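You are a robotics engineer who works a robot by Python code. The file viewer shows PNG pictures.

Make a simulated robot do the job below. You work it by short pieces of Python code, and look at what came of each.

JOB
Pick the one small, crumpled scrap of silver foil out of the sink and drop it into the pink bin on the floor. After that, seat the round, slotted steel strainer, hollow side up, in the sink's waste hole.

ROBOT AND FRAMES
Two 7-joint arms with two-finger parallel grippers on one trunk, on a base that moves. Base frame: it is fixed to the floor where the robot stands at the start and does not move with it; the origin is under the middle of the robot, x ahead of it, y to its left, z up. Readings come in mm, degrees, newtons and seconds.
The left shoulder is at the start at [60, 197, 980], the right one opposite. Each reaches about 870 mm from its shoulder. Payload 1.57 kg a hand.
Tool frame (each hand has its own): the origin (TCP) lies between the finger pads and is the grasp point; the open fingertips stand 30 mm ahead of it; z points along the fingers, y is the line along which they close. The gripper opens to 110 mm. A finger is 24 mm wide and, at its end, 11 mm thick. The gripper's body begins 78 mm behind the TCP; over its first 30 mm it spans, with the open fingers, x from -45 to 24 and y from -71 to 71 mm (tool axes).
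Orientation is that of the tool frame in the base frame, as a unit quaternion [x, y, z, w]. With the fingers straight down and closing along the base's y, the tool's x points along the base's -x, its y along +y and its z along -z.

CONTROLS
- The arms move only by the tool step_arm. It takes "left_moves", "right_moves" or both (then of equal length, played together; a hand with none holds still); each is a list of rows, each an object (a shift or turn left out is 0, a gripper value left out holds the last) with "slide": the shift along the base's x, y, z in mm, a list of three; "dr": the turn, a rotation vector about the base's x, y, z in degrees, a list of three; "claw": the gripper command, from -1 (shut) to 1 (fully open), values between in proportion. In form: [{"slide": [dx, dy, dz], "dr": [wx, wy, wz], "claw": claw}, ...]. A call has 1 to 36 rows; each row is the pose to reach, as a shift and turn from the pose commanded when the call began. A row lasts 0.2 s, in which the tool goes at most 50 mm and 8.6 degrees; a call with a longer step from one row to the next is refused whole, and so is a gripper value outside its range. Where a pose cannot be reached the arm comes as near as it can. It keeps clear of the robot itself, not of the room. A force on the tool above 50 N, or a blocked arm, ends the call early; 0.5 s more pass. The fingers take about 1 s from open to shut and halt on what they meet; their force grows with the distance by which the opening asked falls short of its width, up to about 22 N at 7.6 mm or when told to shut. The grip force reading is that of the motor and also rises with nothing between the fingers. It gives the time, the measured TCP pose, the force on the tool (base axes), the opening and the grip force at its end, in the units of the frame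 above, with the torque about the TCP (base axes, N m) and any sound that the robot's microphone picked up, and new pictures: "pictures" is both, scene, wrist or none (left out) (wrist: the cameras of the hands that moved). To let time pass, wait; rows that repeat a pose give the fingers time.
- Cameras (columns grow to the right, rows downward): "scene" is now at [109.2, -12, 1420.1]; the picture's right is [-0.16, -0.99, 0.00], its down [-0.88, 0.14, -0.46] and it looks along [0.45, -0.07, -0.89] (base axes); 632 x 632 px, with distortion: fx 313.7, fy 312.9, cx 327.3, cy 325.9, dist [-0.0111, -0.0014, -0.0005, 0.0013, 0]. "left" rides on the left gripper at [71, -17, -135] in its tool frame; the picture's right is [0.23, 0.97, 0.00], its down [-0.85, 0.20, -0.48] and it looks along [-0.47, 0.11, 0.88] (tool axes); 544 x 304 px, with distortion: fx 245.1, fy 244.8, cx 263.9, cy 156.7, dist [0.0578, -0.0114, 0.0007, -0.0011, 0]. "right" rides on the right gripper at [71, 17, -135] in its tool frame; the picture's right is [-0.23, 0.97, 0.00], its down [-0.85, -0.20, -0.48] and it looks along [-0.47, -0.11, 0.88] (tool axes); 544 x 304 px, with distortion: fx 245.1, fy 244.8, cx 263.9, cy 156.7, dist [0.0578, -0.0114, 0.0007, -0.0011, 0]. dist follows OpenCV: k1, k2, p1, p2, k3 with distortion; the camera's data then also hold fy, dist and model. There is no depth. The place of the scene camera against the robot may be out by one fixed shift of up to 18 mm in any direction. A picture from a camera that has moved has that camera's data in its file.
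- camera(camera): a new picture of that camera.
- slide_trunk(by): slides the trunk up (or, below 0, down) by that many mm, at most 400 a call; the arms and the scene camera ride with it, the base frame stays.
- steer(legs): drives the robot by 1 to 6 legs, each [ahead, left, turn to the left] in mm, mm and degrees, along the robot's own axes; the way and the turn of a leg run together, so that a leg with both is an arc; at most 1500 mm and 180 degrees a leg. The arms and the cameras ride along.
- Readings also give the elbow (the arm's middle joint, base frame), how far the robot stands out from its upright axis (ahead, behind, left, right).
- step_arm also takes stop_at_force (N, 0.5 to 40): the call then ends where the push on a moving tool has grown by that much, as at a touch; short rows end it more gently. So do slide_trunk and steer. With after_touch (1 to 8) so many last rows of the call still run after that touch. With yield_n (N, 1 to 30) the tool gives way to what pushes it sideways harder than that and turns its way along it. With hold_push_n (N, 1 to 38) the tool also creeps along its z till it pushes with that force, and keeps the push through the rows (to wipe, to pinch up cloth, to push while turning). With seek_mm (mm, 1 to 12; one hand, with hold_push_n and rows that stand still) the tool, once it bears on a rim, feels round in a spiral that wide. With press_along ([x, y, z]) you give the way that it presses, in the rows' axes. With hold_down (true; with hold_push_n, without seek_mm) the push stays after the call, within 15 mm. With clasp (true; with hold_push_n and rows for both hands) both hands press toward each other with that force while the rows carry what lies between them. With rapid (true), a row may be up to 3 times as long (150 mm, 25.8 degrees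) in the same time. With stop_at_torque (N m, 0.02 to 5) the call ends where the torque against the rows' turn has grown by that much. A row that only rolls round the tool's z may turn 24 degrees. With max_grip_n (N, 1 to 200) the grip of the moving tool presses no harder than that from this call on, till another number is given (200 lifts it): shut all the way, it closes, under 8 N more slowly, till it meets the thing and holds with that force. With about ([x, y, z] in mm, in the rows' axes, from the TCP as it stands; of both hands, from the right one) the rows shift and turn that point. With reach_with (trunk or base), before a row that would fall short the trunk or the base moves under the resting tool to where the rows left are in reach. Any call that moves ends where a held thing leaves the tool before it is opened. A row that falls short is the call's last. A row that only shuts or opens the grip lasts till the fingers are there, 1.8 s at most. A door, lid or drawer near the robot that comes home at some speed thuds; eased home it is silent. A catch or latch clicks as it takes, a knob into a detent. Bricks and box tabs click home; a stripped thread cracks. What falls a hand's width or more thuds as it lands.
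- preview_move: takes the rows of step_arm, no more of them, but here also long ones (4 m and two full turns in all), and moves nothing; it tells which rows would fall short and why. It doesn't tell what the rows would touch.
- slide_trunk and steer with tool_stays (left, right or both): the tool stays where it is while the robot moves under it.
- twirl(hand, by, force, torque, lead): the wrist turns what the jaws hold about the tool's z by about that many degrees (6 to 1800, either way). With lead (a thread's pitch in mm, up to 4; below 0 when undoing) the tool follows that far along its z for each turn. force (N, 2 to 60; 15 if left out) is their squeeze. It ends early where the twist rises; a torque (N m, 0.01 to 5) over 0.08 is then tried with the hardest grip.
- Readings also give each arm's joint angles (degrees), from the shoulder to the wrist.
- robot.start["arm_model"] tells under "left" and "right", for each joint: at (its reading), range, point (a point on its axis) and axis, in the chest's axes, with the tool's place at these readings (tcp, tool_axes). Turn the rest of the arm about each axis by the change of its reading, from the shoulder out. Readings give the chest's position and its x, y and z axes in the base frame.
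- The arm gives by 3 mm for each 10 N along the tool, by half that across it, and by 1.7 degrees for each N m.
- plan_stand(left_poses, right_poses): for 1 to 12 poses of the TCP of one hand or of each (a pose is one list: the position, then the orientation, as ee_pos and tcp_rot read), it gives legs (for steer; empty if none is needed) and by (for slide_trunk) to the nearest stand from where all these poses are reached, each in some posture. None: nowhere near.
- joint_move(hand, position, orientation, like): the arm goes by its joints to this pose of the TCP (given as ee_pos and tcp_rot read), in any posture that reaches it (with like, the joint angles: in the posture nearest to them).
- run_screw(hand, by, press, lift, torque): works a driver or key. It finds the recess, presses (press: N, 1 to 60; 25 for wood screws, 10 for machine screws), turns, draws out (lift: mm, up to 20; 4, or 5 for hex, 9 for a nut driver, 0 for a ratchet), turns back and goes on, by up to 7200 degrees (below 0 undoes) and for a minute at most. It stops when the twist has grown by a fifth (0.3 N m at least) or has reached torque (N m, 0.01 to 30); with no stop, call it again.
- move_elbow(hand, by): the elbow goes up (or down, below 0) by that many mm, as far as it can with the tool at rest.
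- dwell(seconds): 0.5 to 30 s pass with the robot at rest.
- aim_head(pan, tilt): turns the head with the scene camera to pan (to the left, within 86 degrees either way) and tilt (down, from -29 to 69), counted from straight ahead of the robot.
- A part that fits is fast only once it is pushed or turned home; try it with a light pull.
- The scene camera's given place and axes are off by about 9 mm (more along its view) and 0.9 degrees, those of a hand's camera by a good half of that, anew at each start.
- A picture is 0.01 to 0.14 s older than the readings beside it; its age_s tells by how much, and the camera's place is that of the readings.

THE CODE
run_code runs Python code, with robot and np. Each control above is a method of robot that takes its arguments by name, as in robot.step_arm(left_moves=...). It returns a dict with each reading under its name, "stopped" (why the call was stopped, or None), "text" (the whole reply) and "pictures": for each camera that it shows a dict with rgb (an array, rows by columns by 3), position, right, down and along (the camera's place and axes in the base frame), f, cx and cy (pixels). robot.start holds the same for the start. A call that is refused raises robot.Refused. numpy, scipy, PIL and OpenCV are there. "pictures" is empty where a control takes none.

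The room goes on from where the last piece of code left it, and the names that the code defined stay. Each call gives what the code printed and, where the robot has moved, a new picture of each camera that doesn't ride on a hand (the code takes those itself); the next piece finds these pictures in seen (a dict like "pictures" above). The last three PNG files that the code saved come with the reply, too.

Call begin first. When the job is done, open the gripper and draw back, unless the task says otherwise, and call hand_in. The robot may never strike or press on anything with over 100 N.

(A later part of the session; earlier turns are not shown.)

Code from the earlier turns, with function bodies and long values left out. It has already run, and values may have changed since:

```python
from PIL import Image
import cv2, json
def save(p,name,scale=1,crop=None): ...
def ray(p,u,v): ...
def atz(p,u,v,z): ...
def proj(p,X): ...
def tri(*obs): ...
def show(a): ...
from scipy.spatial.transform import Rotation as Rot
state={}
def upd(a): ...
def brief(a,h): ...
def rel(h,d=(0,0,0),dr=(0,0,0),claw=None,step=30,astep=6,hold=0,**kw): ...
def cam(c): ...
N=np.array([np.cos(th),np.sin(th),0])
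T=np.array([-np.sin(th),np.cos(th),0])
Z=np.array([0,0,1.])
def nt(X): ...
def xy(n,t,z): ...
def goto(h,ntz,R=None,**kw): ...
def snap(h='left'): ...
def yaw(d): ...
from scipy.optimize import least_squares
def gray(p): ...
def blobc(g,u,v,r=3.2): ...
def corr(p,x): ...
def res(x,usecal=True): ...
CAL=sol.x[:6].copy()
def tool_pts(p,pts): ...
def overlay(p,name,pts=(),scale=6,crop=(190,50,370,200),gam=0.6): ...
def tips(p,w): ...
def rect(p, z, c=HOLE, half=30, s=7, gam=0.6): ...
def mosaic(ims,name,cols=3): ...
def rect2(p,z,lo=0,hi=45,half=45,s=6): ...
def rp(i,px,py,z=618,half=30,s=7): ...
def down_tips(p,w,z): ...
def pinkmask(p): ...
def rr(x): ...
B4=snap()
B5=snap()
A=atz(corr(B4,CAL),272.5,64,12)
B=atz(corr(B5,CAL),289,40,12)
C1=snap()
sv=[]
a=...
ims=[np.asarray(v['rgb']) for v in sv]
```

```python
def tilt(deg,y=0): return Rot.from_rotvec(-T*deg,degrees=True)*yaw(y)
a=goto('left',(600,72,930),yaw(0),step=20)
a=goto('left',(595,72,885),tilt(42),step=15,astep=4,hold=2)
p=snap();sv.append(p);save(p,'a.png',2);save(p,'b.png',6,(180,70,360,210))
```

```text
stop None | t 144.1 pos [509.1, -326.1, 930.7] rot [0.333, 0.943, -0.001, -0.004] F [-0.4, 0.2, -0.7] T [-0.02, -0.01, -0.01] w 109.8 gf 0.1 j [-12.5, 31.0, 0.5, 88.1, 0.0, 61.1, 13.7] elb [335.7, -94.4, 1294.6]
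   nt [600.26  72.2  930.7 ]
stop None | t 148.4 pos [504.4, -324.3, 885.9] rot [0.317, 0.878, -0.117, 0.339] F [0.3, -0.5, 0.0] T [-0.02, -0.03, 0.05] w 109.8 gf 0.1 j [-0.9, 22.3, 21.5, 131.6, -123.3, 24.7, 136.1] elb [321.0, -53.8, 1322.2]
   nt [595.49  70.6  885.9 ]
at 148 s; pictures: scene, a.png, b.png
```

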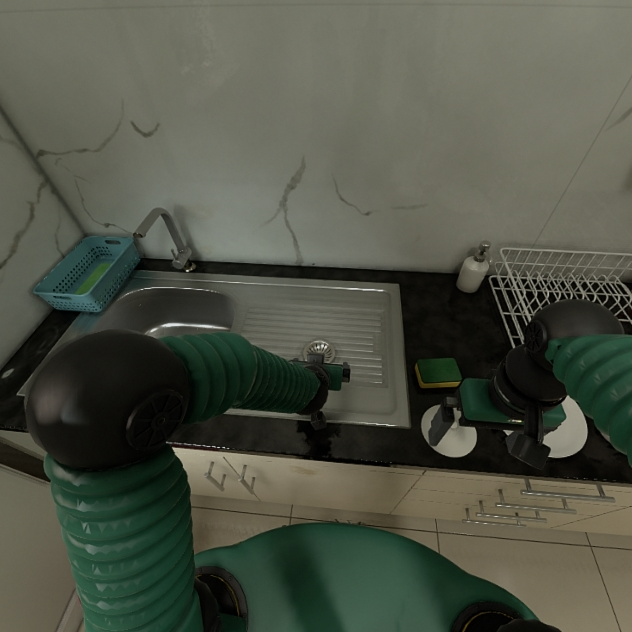

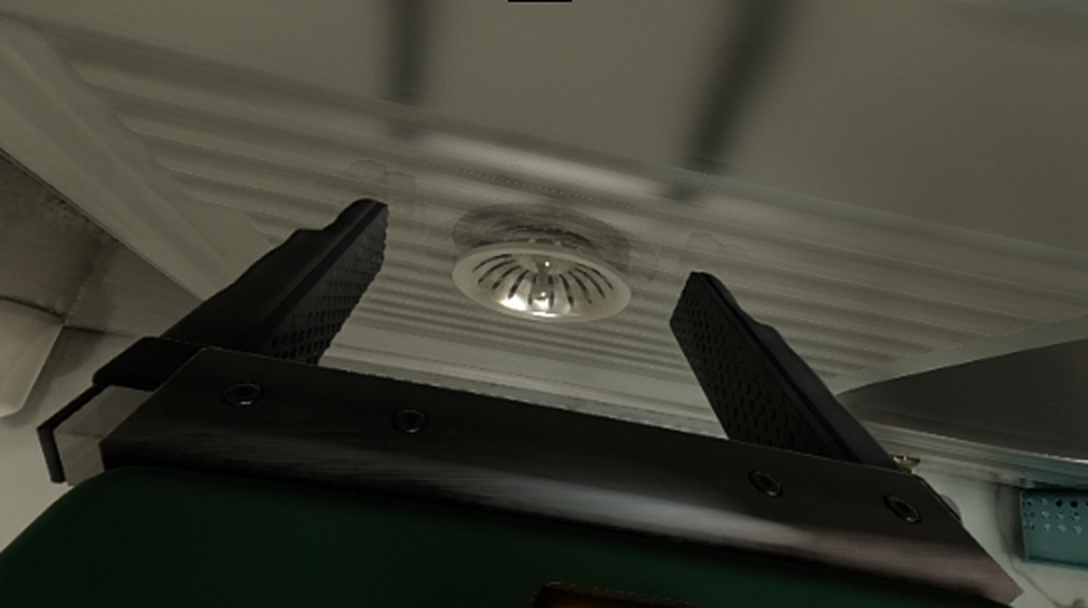

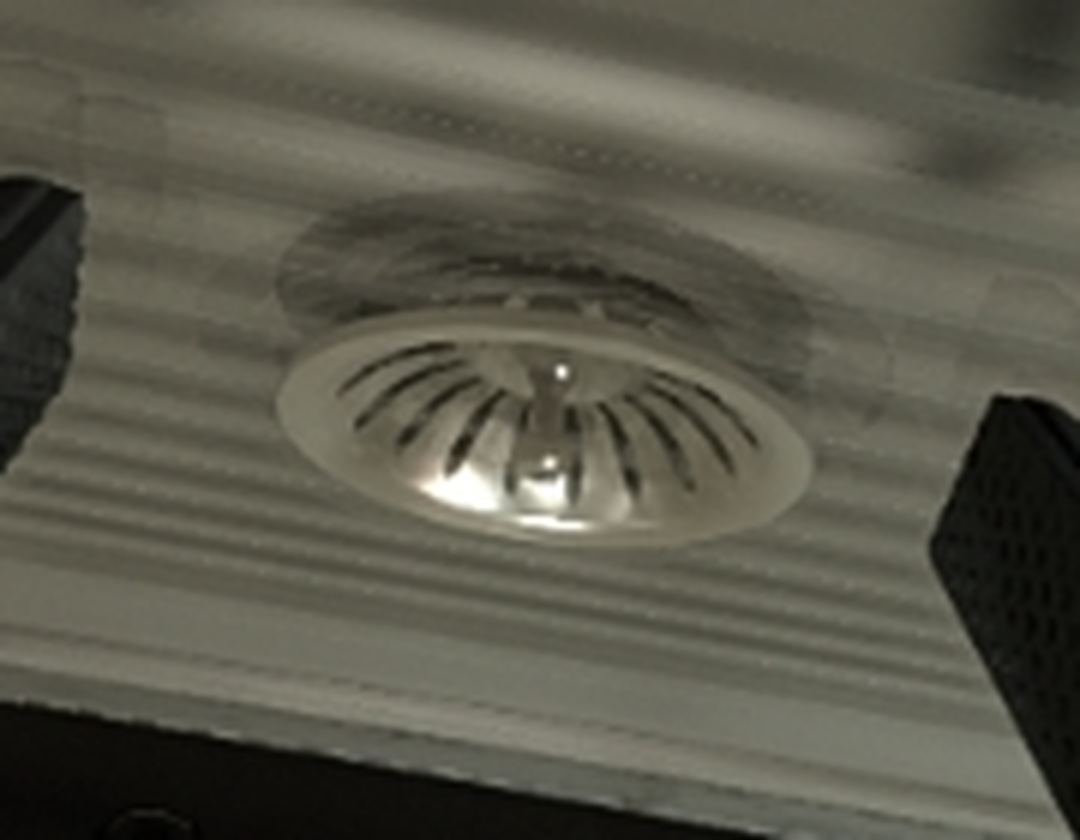

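```python
def cp(pts,x0,y0,s=6): return [(x0+u/s-.5,y0+v/s-.5) for u,v in pts]
ob=[(sv[1],cp([(192,430),(238,275),(330,185),(470,148),(620,190),(720,290),(757,420),(720,560),(610,660),(470,694),(330,660),(230,560)],190,40)),
(sv[0],cp([(156,470),(205,345),(390,270),(560,340),(622,480),(560,615),(390,680),(220,615)],190,80)),
(sv[6],cp([(276,400),(340,330),(490,306),(660,335),(790,415),(815,465),(760,520),(600,547),(430,520),(310,460)],180,70))]
def circ(x,k=360):
    an=np.linspace(0,2*np.pi,k,endpoint=False);dn=x[3]*np.cos(an);dt=x[3]*np.sin(an)
    return (x[0]+dn)[:,None]*N+(x[1]+dt)[:,None]*T+(x[2]+dn*x[4]+dt*x[5])[:,None]*Z
def rs(x):
    r=[]
    for p,pts in ob:
        uv=proj(corr(p,CAL),circ(x,3000))
        for q in pts: r.append(np.min(np.linalg.norm(uv-np.array(q),axis=1)))
    return r
s_=least_squares(rs,[668,70,840,40,0,0],diff_step=None,x_scale=[1,1,1,1,.02,.02]);print(s_.x[:4],np.degrees(s_.x[4:]),np.abs(s_.fun).max());ST=s_.x.copy()
def c1(p,uv,x0,y0): return (corr(p,CAL),)+cp([uv],x0,y0)[0]
X,e=tri(c1(sv[1],(472,453),190,40),c1(sv[0],(386,499),190,80),c1(sv[6],(543,478),180,70));print('top',nt(X),e)
X,e=tri(c1(sv[1],(472,420),190,40),c1(sv[0],(388,457),190,80),c1(sv[6],(555,378),180,70));print('base',nt(X),e)
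a=goto('left',(600,72,930),yaw(0),step=15,astep=3,hold=2)
```

```text
[657.42  79.73 852.49  40.43] [1.52 0.1 ] 1.6556852810991696
top [656.16  79.79 857.81] [1.2, 1.1, 0.4]
base [656.87  79.82 840.84] [0.8, 0.9, 0.2]
stop None | t 151.9 pos [508.5, -324.6, 929.5] rot [0.338, 0.941, -0.002, -0.001] F [-0.2, 0.5, -0.2] T [0.04, 0.01, 0.01] w 109.8 gf 0.0 j [14.7, 36.2, 39.5, 89.1, -24.6, 63.5, 30.6] elb [395.7, -55.1, 1280.4]
   nt [598.84  72.98 929.5 ]
at 152 s; pictures: scene
```

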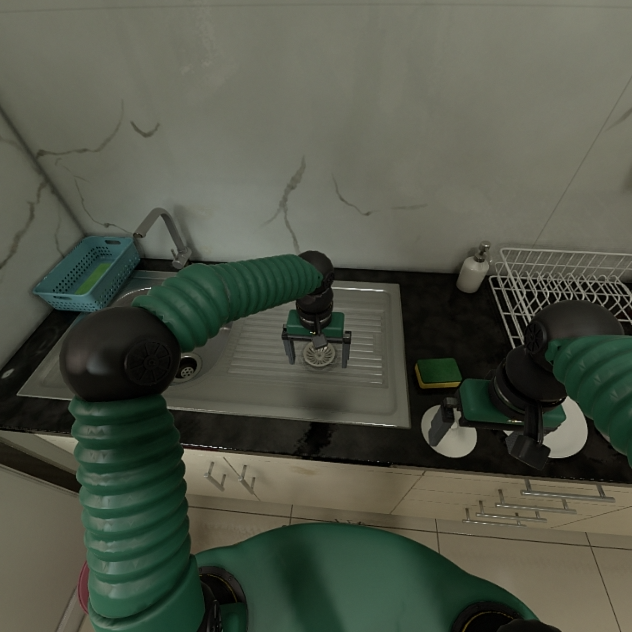

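```python
a=robot.move_elbow(hand='left',by=30);upd(a);brief(a,'left')
POST=np.array([656.7,79.8,858])
a=goto('left',(656.7,79.8,930),yaw(0),claw=24/55-1,step=15,hold=5)
a=goto('left',(656.7,79.8,902),yaw(0),step=4,hold=3)
p=snap();w=a['left_grip_width']
overlay(p,'a.png',[(tips(p,w),(255,0,0)),(down_tips(p,w,858),(255,255,0)),(xy(*POST),(0,255,0)),(circ(ST,24),(0,0,255))],gam=0.9)
```

```text
stop None | t 152.6 pos [509.2, -324.1, 929.6] rot [0.338, 0.941, -0.002, -0.001] F [-0.1, 0.0, 0.8] T [0.0, -0.05, -0.02] w 109.8 gf 0.0 j [10.6, 34.6, 33.2, 89.0, -20.2, 62.3, 27.5] elb [384.2, -57.3, 1288.5]
stop None | t 154.4 pos [557.4, -356.0, 929.2] rot [0.337, 0.941, 0.002, 0.001] F [0.3, 0.3, 0.0] T [0.01, 0.0, 0.02] w 23.5 gf 0.1 j [6.9, 44.6, 30.7, 71.1, -22.5, 70.0, 24.2] elb [410.5, -88.5, 1247.3]
   nt [656.55  79.85 929.2 ]
stop None | t 156.5 pos [556.6, -357.5, 903.8] rot [0.337, 0.941, 0.002, 0.001] F [1.0, -0.3, -0.2] T [0.01, -0.02, 0.01] w 23.5 gf 0.1 j [6.5, 46.2, 29.8, 73.0, -23.1, 66.5, 24.9] elb [414.9, -95.8, 1241.1]
   nt [656.88  78.19 903.8 ]
at 157 s; pictures: scene, a.png
```

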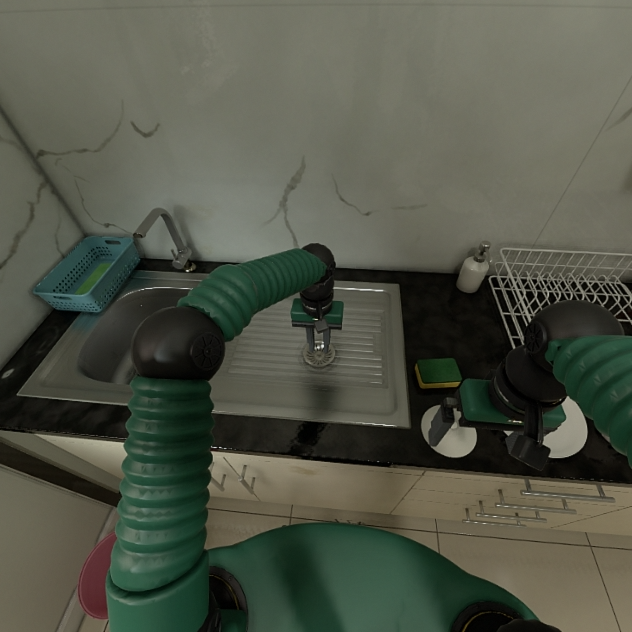

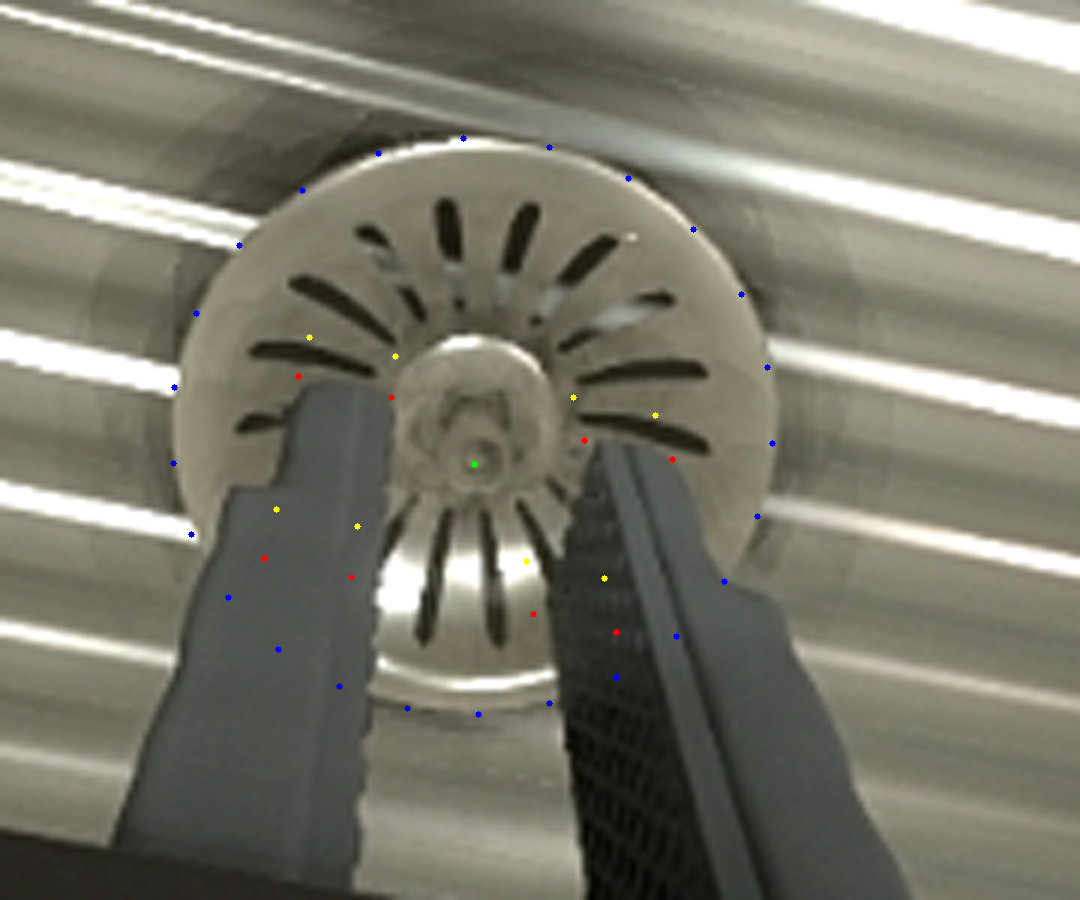

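```python
a=rel('left',xy(0,1.0,-26.5),step=2,hold=2,stop_at_force=3)
p=snap();w=a['left_grip_width'];print(nt(p['tcp']))
overlay(p,'a.png',[(tips(p,w),(255,0,0)),(tool_pts(p,[[0,0,19]]),(255,255,0)),(xy(*POST),(0,255,0)),(circ(ST,24),(0,0,255))],gam=0.9)
```

```text
stop None | t 159.9 pos [558.1, -357.4, 876.4] rot [0.337, 0.941, 0.002, 0.001] F [-0.3, -1.1, 0.3] T [0.0, -0.01, 0.02] w 23.5 gf 0.1 j [6.2, 48.3, 28.7, 74.6, -23.8, 62.9, 25.4] elb [418.9, -98.5, 1233.9]
[657.98  79.22 876.4 ]
at 160 s; pictures: scene, a.png
```

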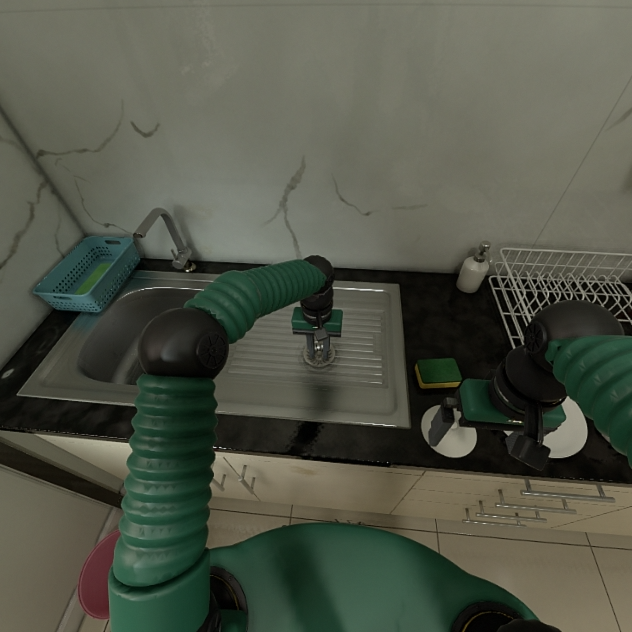

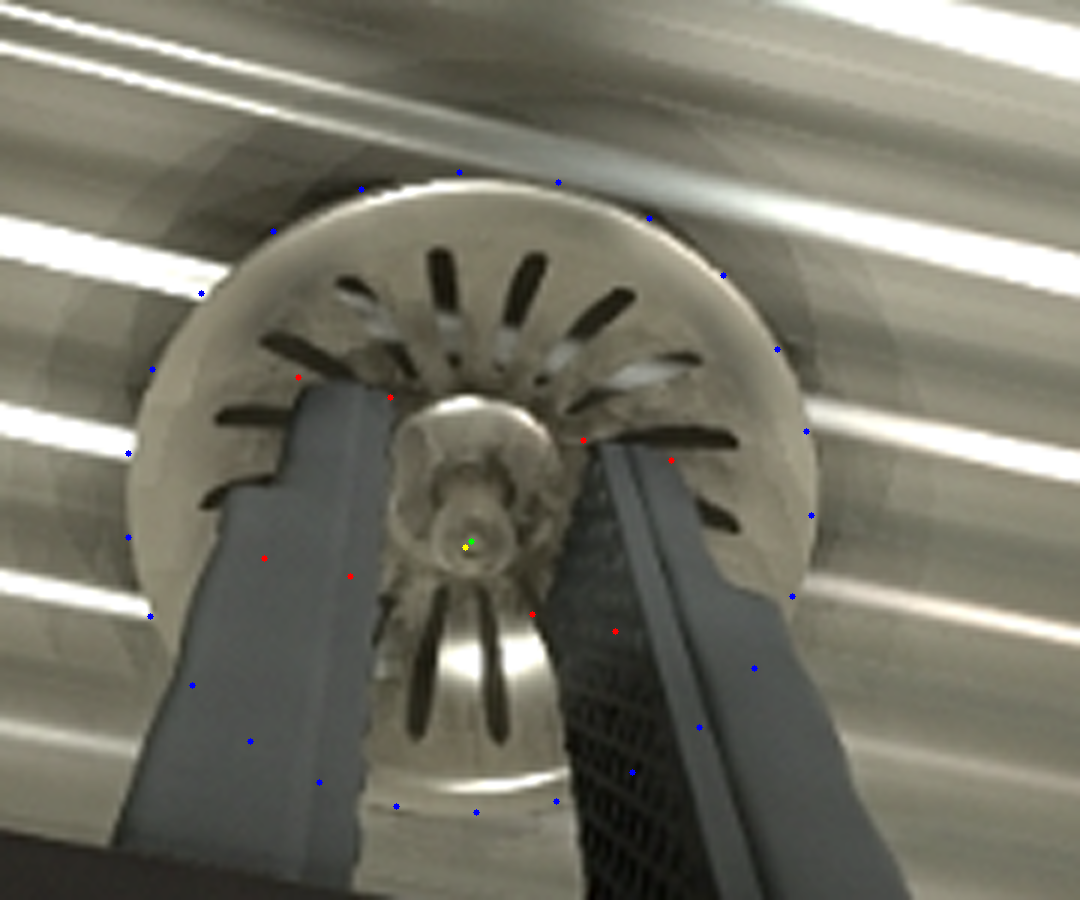

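```python
a=rel('left',(0,0,0),claw=-1,hold=6,max_grip_n=7)
a=rel('left',(0,0,0),claw=-1,hold=4,max_grip_n=15)
p=snap();G0=p;overlay(p,'a.png',[(circ(ST,24),(0,0,255))],gam=0.9)
a=rel('left',(0,0,20),step=2.5,hold=3)
p=snap();G1=p;overlay(p,'b.png',[],gam=0.9)
```

```text
stop None | t 162.5 pos [558.3, -357.8, 876.3] rot [0.338, 0.941, -0.001, 0.001] F [0.4, -0.3, 0.3] T [-0.01, -0.01, -0.01] w 9.0 gf 14.1 j [6.4, 48.3, 28.8, 74.7, -23.6, 62.7, 25.2] elb [418.4, -98.1, 1233.7]
stop None | t 163.6 pos [558.3, -357.8, 876.3] rot [0.338, 0.941, -0.001, 0.001] F [0.1, 0.8, -0.1] T [-0.04, -0.02, -0.02] w 9.0 gf 13.7 j [6.4, 48.3, 28.8, 74.7, -23.6, 62.7, 25.2] elb [418.4, -98.1, 1233.7]
stop None | t 165.9 pos [557.7, -355.9, 895.2] rot [0.338, 0.941, -0.002, 0.0] F [0.1, -0.3, -1.0] T [-0.01, 0.02, 0.05] w 9.0 gf 13.4 j [6.6, 46.5, 29.2, 73.8, -22.7, 65.1, 24.5] elb [415.3, -93.2, 1234.4]
at 166 s; pictures: scene, a.png, b.png
```

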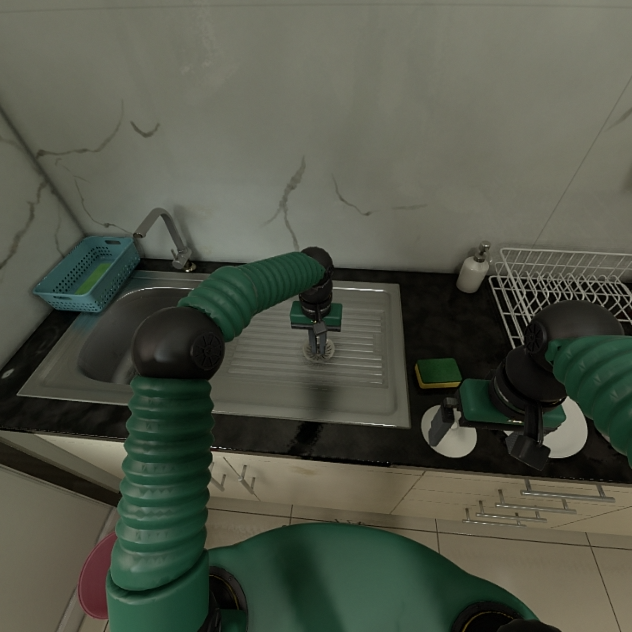

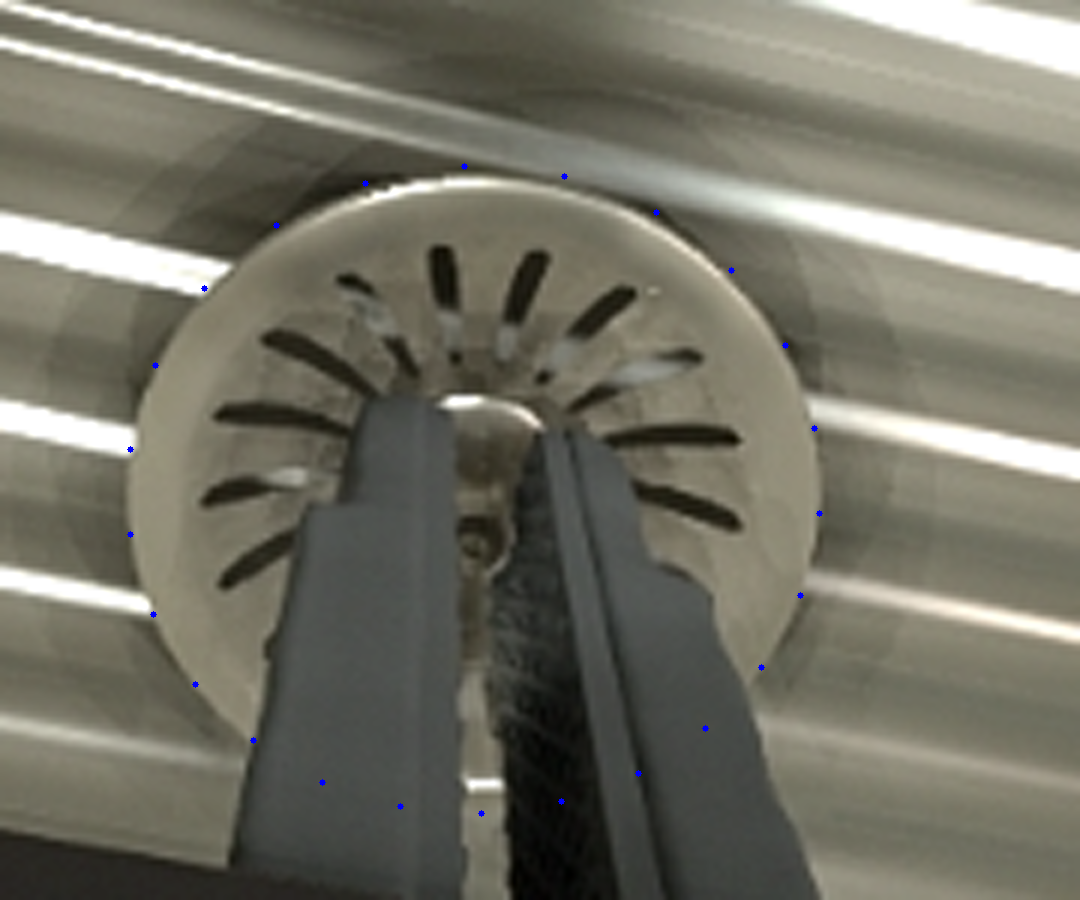

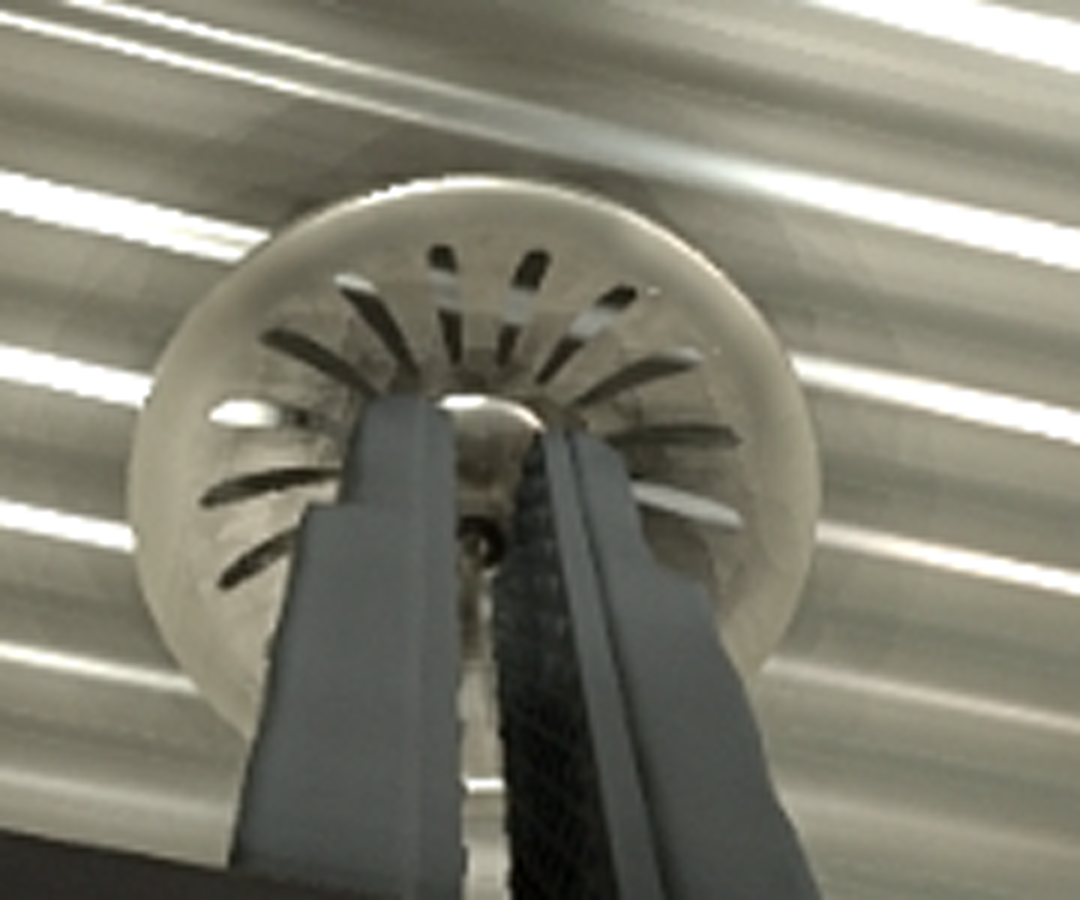

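```python
a=rel('left',(0,0,55),step=10)
a=goto('left',(590,200,950),yaw(0),step=12,hold=1)
print(nt(list(state['robot x, y, heading'][:2])+[0]))
a=robot.steer(legs=[[0,285,0.2],[22,0,0]]);upd(a);print(a['stopped'],a['robot x, y, heading'],nt(list(a['robot x, y, heading'][:2])+[0]),a['stands out']);brief(a,'left');print(nt(a['left_ee_pos']))
a=robot.aim_head(pan=15,tilt=50);upd(a)
p=snap();save(p,'l.png',2)
```

```text
stop None | t 167.5 pos [557.6, -357.5, 952.2] rot [0.339, 0.941, -0.003, 0.001] F [-0.2, 0.4, 0.1] T [-0.02, 0.02, 0.02] w 9.0 gf 13.4 j [6.4, 42.9, 30.0, 69.2, -20.6, 72.7, 22.9] elb [405.1, -88.2, 1254.9]
stop None | t 170.9 pos [584.3, -219.6, 948.7] rot [0.338, 0.941, 0.001, 0.0] F [-0.2, -1.2, -0.2] T [0.0, -0.01, 0.01] w 9.0 gf 13.9 j [26.5, 28.8, 32.1, 93.4, -17.0, 62.5, 10.4] elb [384.8, -4.9, 1305.6]
   nt [590.54 202.21 948.7 ]
[73.12 -9.31  0.  ]
None [248.7, 148.7, -39.3] [ 97.32 272.93   0.  ] [560.0, 328.0, 316.0, 305.0]
stop None | t 173.9 pos [782.0, -10.0, 950.5] rot [0.335, 0.942, 0.002, 0.002] F [-0.7, 0.2, -0.3] T [-0.01, -0.03, -0.02] w 9.0 gf 12.9 j [26.5, 28.7, 32.2, 93.4, -16.9, 62.6, 10.4] elb [582.0, 206.2, 1306.2]
[609.77 489.7  950.5 ]
at 175 s; pictures: scene, l.png
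```

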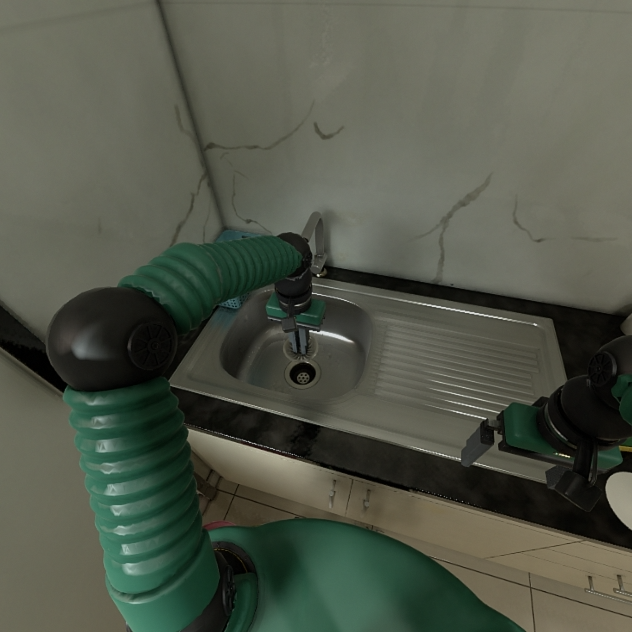

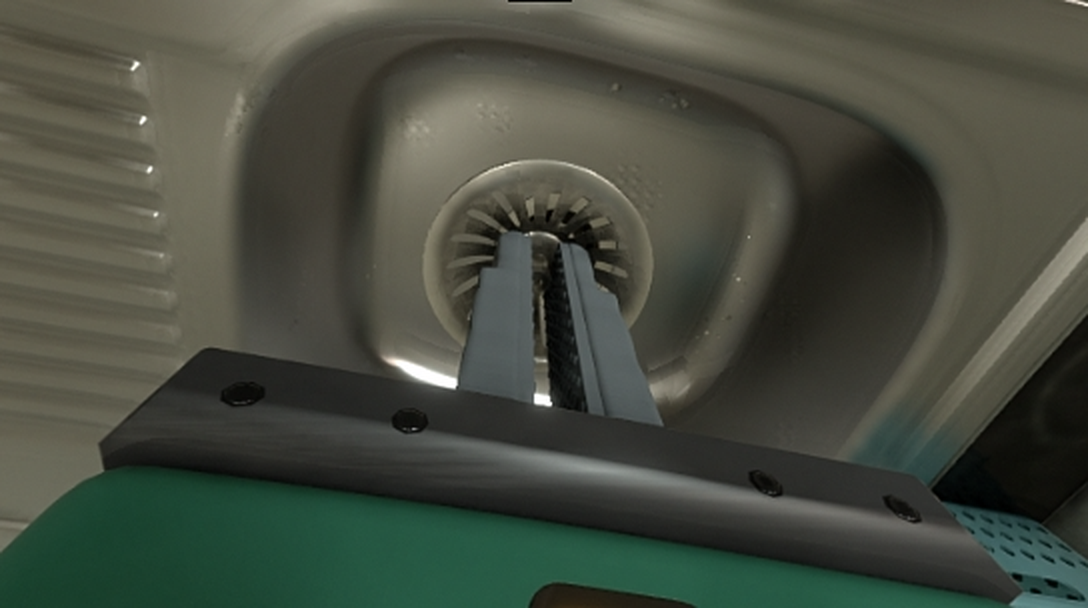

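```python
a=goto('left',(700,540,900),yaw(0),step=12)
a=goto('left',(704,540,790),yaw(0),step=12)
hv=[]
for ntz in [(745,540,780),(745,580,760),(745,500,760),(755,540,735)]:
    a=goto('left',ntz,yaw(0),step=10,hold=3);hv.append(snap())
mosaic([np.asarray(v['rgb']) for v in hv],'a.png',2)
mosaic([rect(v,611,half=70,s=4) for v in hv],'b.png',2)
```

```text
stop None | t 178.1 pos [882.8, -29.9, 901.8] rot [0.336, 0.942, 0.0, 0.0] F [0.4, -0.2, -0.3] T [-0.04, -0.01, -0.01] w 9.0 gf 13.9 j [21.8, 49.0, 27.1, 67.2, -21.8, 68.5, 5.2] elb [656.6, 172.0, 1227.8]
   nt [700.21 538.46 901.8 ]
stop None | t 180.5 pos [886.2, -32.3, 788.9] rot [0.34, 0.94, 0.001, 0.002] F [-1.1, 1.1, 0.1] T [0.01, 0.01, -0.01] w 9.0 gf 14.1 j [19.9, 59.2, 23.2, 69.3, -24.3, 55.9, 6.3] elb [678.9, 156.8, 1178.2]
   nt [704.36 538.77 788.9 ]
stop None | t 182.1 pos [918.3, -55.7, 781.3] rot [0.339, 0.941, 0.001, 0.0] F [0.9, 0.4, -0.1] T [-0.04, 0.05, 0.02] w 9.0 gf 14.2 j [16.2, 68.9, 22.8, 50.0, -23.8, 64.6, 2.8] elb [689.2, 131.8, 1127.8]
   nt [744.01 541.13 781.3 ]
stop None | t 183.8 pos [943.7, -26.6, 758.4] rot [0.334, 0.942, 0.0, -0.001] F [0.5, -0.4, -1.0] T [0.06, 0.01, 0.0] w 9.0 gf 13.8 j [18.6, 73.6, 22.2, 44.4, -23.6, 65.1, -1.5] elb [699.4, 143.4, 1100.6]
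   nt [745.1  579.74 758.4 ]
stop None | t 186.1 pos [893.2, -88.9, 761.0] rot [0.339, 0.941, 0.001, -0.001] F [0.6, -0.3, 0.0] T [0.0, -0.01, 0.0] w 9.0 gf 13.6 j [12.9, 71.3, 24.6, 50.1, -26.4, 63.0, 7.9] elb [684.6, 116.5, 1121.7]
   nt [745.76 499.55 761.  ]
stop None | t 187.8 pos [927.3, -63.0, 733.4] rot [0.339, 0.941, 0.0, 0.001] F [-0.2, 1.1, -0.6] T [-0.02, 0.0, -0.01] w 9.0 gf 14.0 j [14.8, 77.9, 24.0, 40.8, -26.3, 64.6, 2.1] elb [694.0, 122.9, 1082.5]
   nt [755.6  541.22 733.4 ]
at 188 s; pictures: scene, a.png, b.png
```

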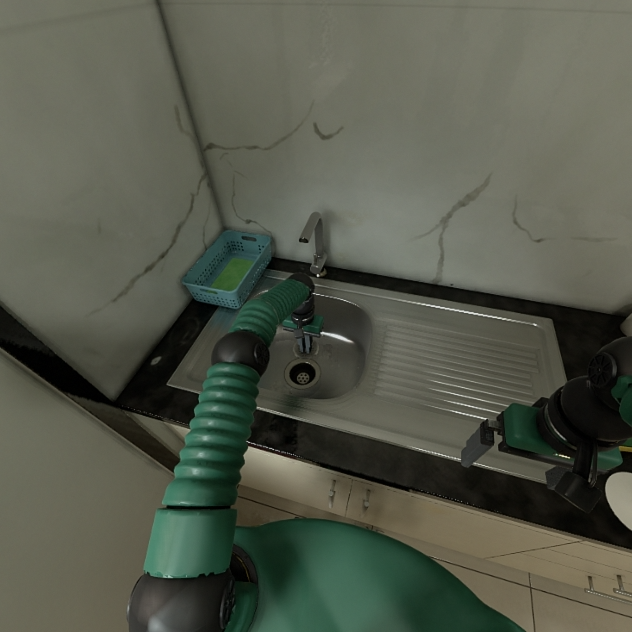

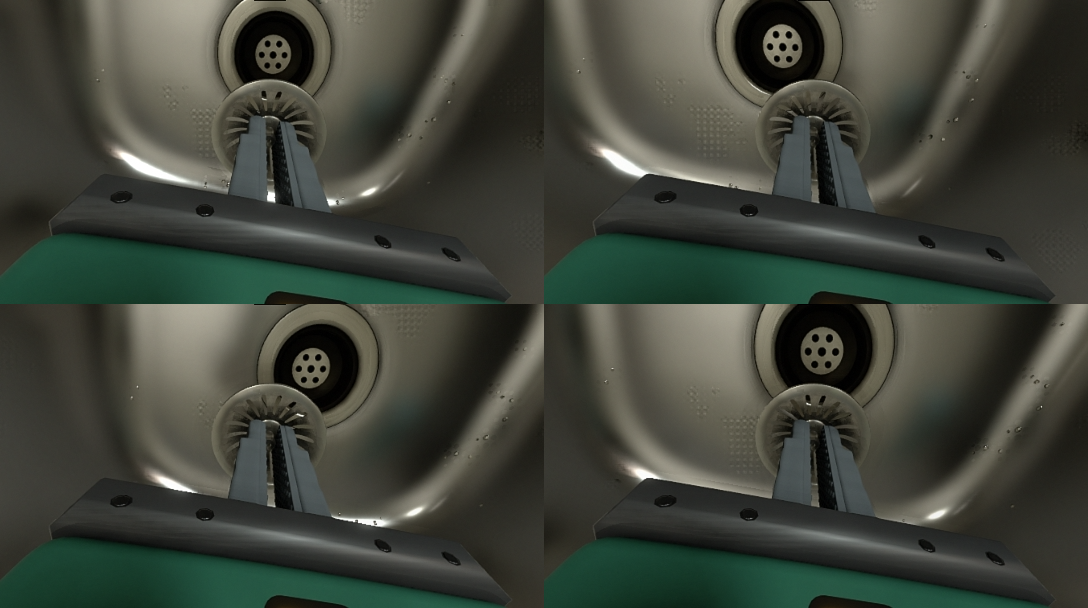

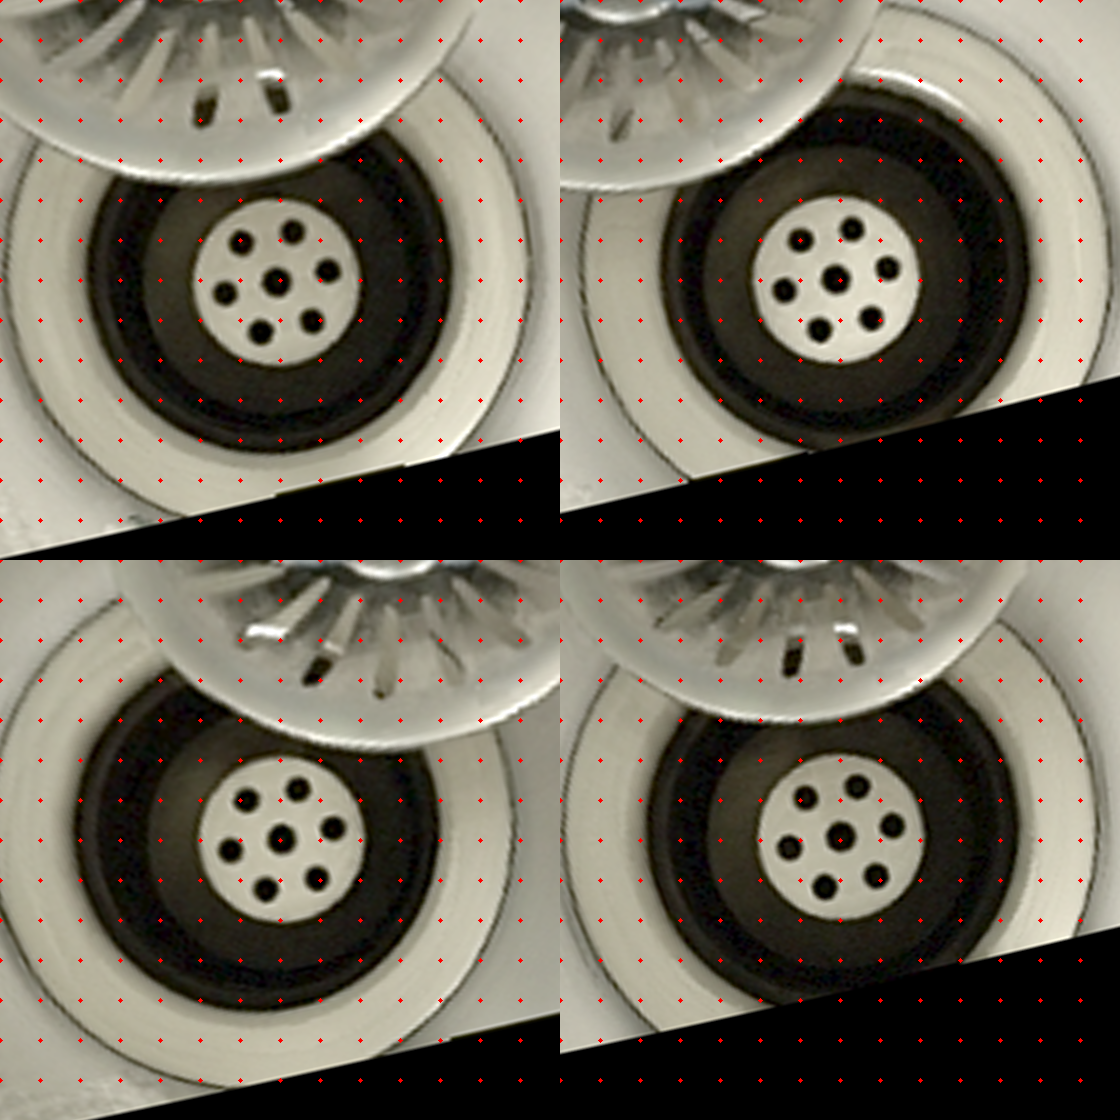

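```python
HOLE=np.array([704.2,540.6])
a=goto('left',(704.2,540.3,730),yaw(0),step=8,hold=2)
a=goto('left',(704.2,540.3,692),yaw(0),step=4,hold=3,stop_at_force=4)
def chk(name):
    p=snap();print('tcp',nt(p['tcp']))
    t=nt(p['tcp'])
    overlay(p,name,[(circ([t[0],t[1]+0.4,t[2]-24,40.4,0,0],24),(255,0,0)),(circ([*HOLE,644.3,58,0,0],36),(0,0,255)),(circ([*HOLE,t[2]-24,40.4,0,0],24),(0,255,0))],crop=(180,40,360,200),gam=0.8);return p
p=chk('a.png')
```

```text
stop None | t 189.7 pos [886.0, -28.2, 731.5] rot [0.339, 0.941, -0.003, -0.001] F [0.1, 0.2, -1.0] T [-0.01, -0.04, 0.01] w 9.0 gf 14.0 j [20.0, 66.2, 22.8, 67.4, -26.5, 51.4, 6.7] elb [695.5, 151.6, 1142.6]
   nt [701.6  541.81 731.5 ]
stop None | t 192.5 pos [887.9, -32.9, 691.9] rot [0.34, 0.94, 0.002, 0.001] F [-0.7, 0.3, -0.5] T [0.02, 0.01, 0.02] w 9.0 gf 13.4 j [18.1, 71.6, 21.2, 63.8, -27.3, 48.9, 7.1] elb [699.8, 143.2, 1119.4]
   nt [706.05 539.39 691.9 ]
tcp [706.05 539.39 691.9 ]
at 193 s; pictures: scene, a.png
```

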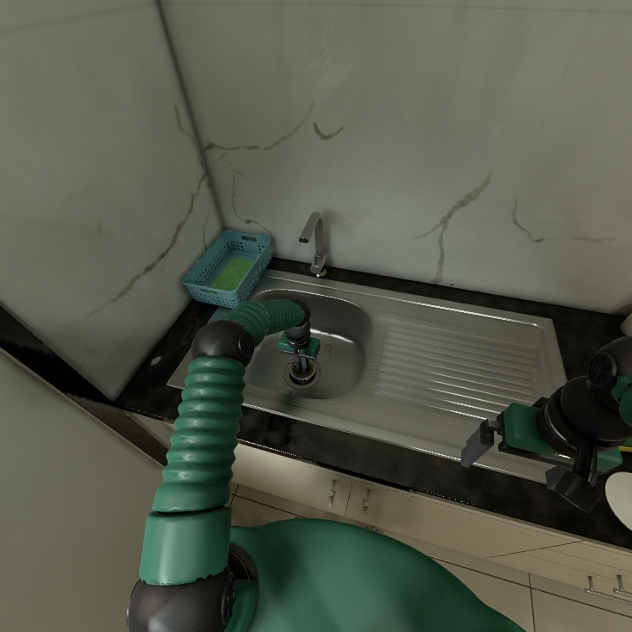

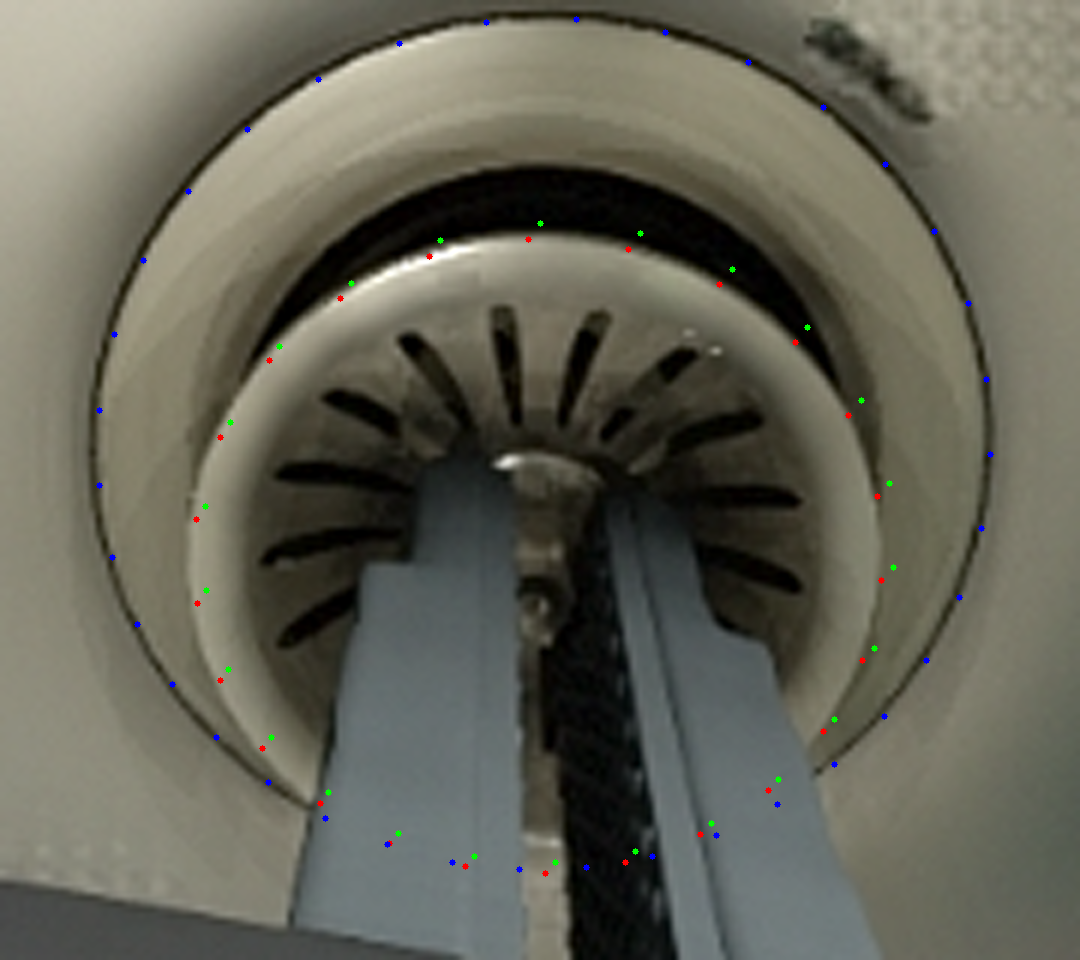

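```python
a=rel('left',xy(-1.8,0.8,-16),step=2,hold=3,stop_at_force=3)
p=chk('a.png')
```

```text
stop None | t 195.1 pos [886.7, -31.2, 676.6] rot [0.34, 0.94, 0.002, 0.001] F [-0.1, 0.1, -1.0] T [0.02, 0.0, 0.0] w 9.0 gf 13.7 j [17.9, 73.5, 20.6, 63.2, -27.4, 47.6, 7.1] elb [700.0, 138.2, 1104.5]
tcp [704.05 539.94 676.6 ]
at 195 s; pictures: scene, a.png
```

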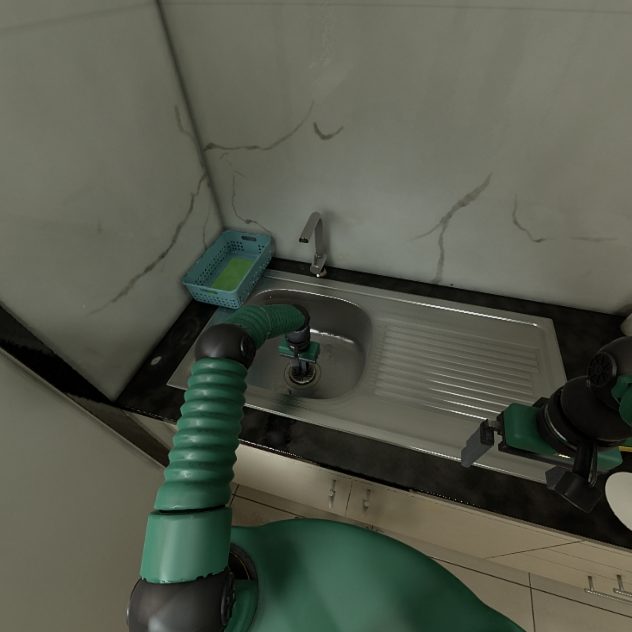

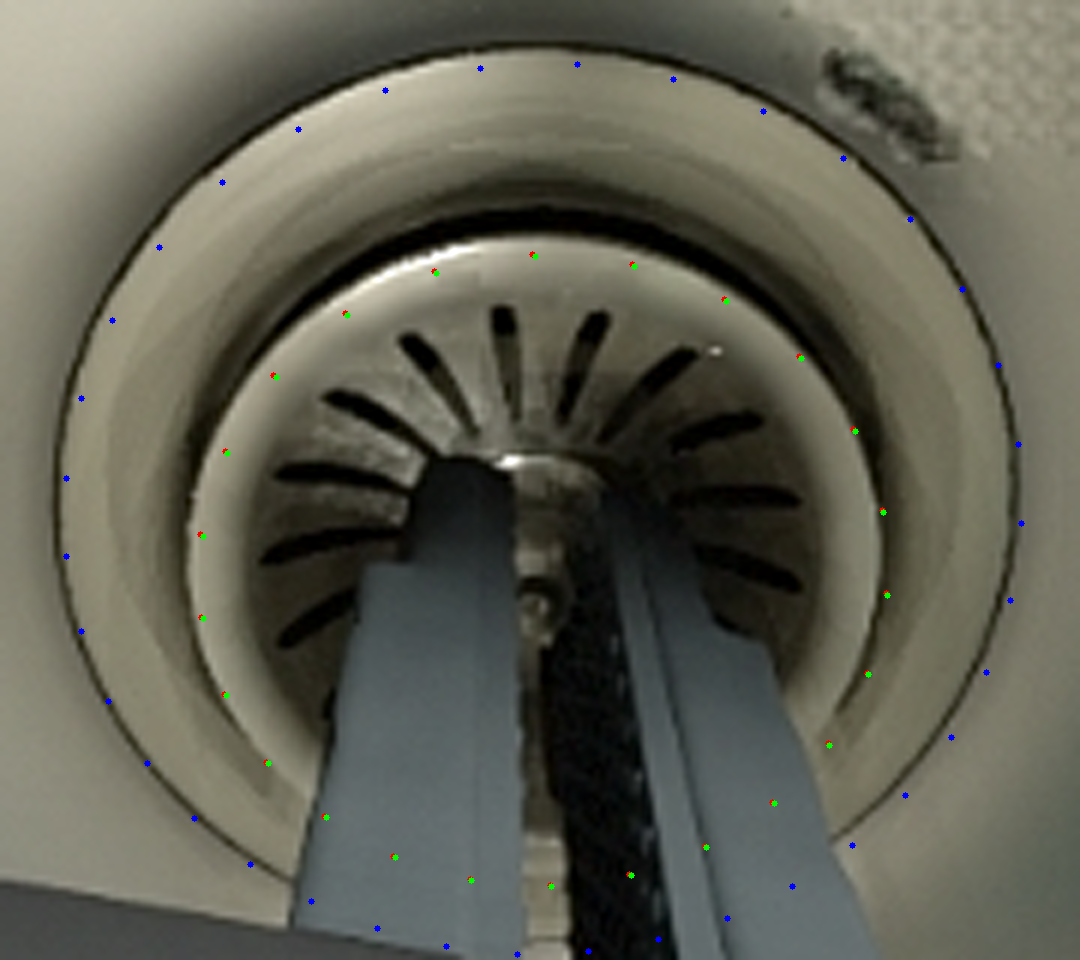

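```python
a=rel('left',(0,0,-22),step=0.8,stop_at_force=3)
print([l for l in a['text'].split('\n') if 'heard' in l])
p=chk('a.png')
```

```text
stop stopped in row 22 (left hand): the force on the tool changed by as much as was asked; the commanded pose now lies on the row's line, as far along as the tool got | t 200.1 pos [885.3, -30.1, 661.0] rot [0.34, 0.94, 0.002, 0.001] F [-0.4, 0.0, -0.2] T [-0.01, 0.0, 0.02] w 9.0 gf 13.6 j [17.6, 75.6, 20.2, 61.7, -27.5, 46.7, 6.9] elb [700.8, 134.6, 1094.8]
[]
tcp [702.27 539.89 661.  ]
at 200 s; pictures: scene, a.png
```

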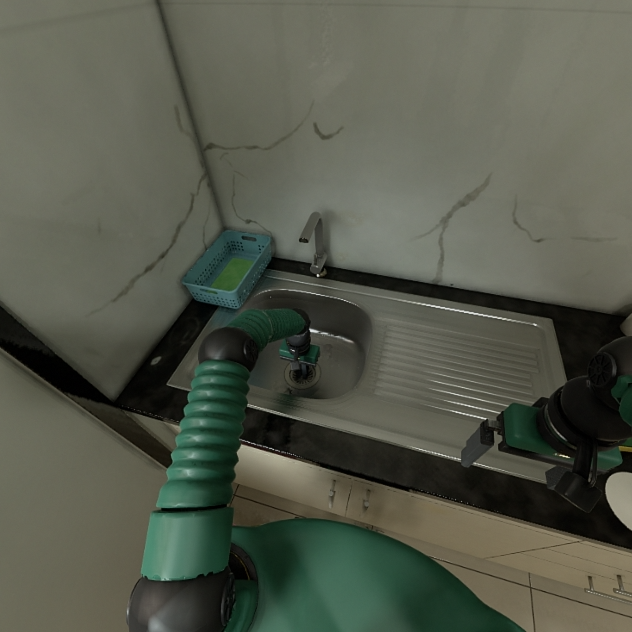

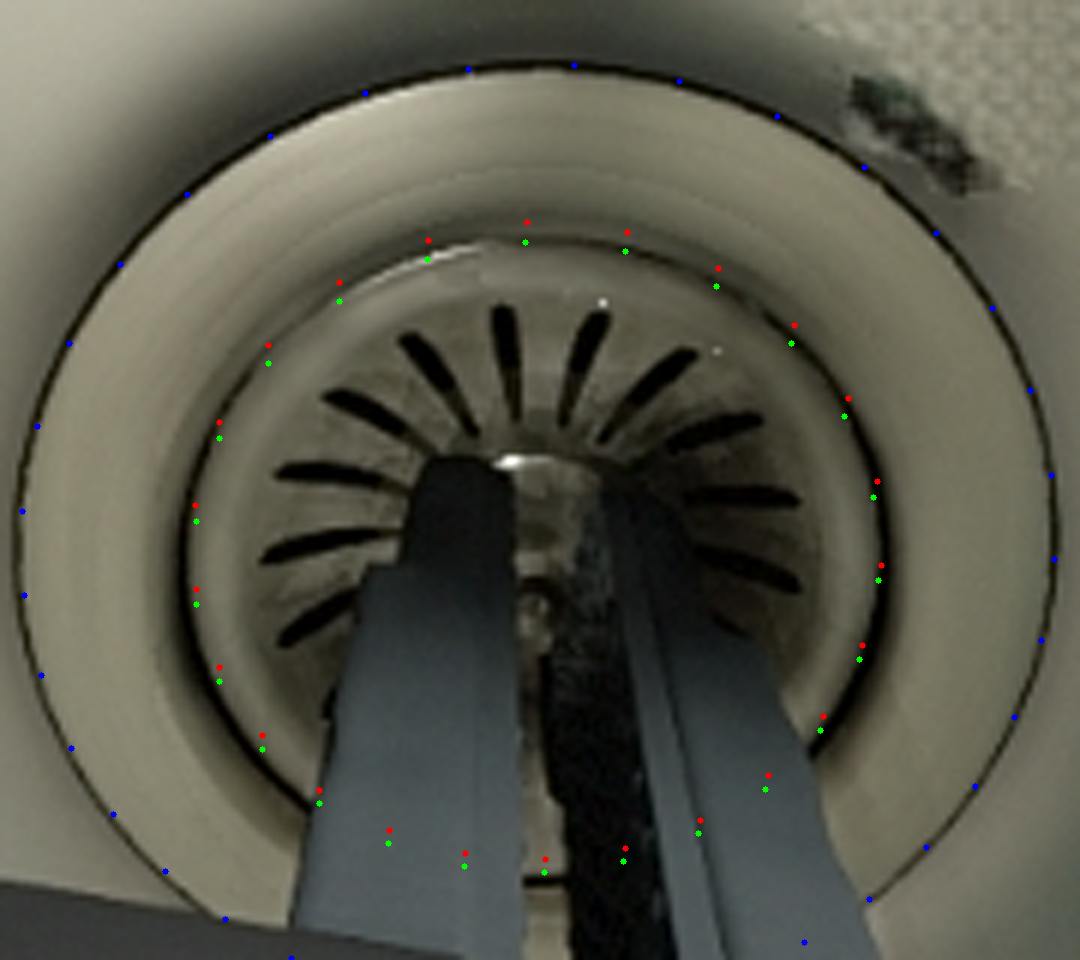

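```python
a=rel('left',(0,0,-4),step=0.5,hold=3,stop_at_force=5)
print([l for l in a['text'].split('\n') if 'heard' in l])
a=robot.dwell(seconds=0.6);upd(a);brief(a,'left')
p=chk('a.png')
```

```text
stop stopped in row 7 (left hand): the force on the tool changed by as much as was asked; the commanded pose now lies on the row's line, as far along as the tool got | t 201.9 pos [884.8, -30.6, 661.0] rot [0.34, 0.94, 0.002, 0.001] F [-0.6, -1.0, 0.4] T [0.01, 0.04, 0.0] w 9.0 gf 13.8 j [17.5, 75.6, 20.1, 61.8, -27.4, 46.7, 6.9] elb [700.4, 136.5, 1097.4]
[]
stop None | t 202.6 pos [885.6, -31.3, 660.5] rot [0.34, 0.94, 0.002, 0.001] F [1.1, -0.5, -0.3] T [0.0, 0.04, 0.03] w 9.0 gf 13.7 j [17.5, 75.6, 20.1, 61.8, -27.4, 46.7, 6.9] elb [701.3, 137.3, 1096.3]
tcp [703.26 539.16 660.5 ]
at 203 s; pictures: scene, a.png
```

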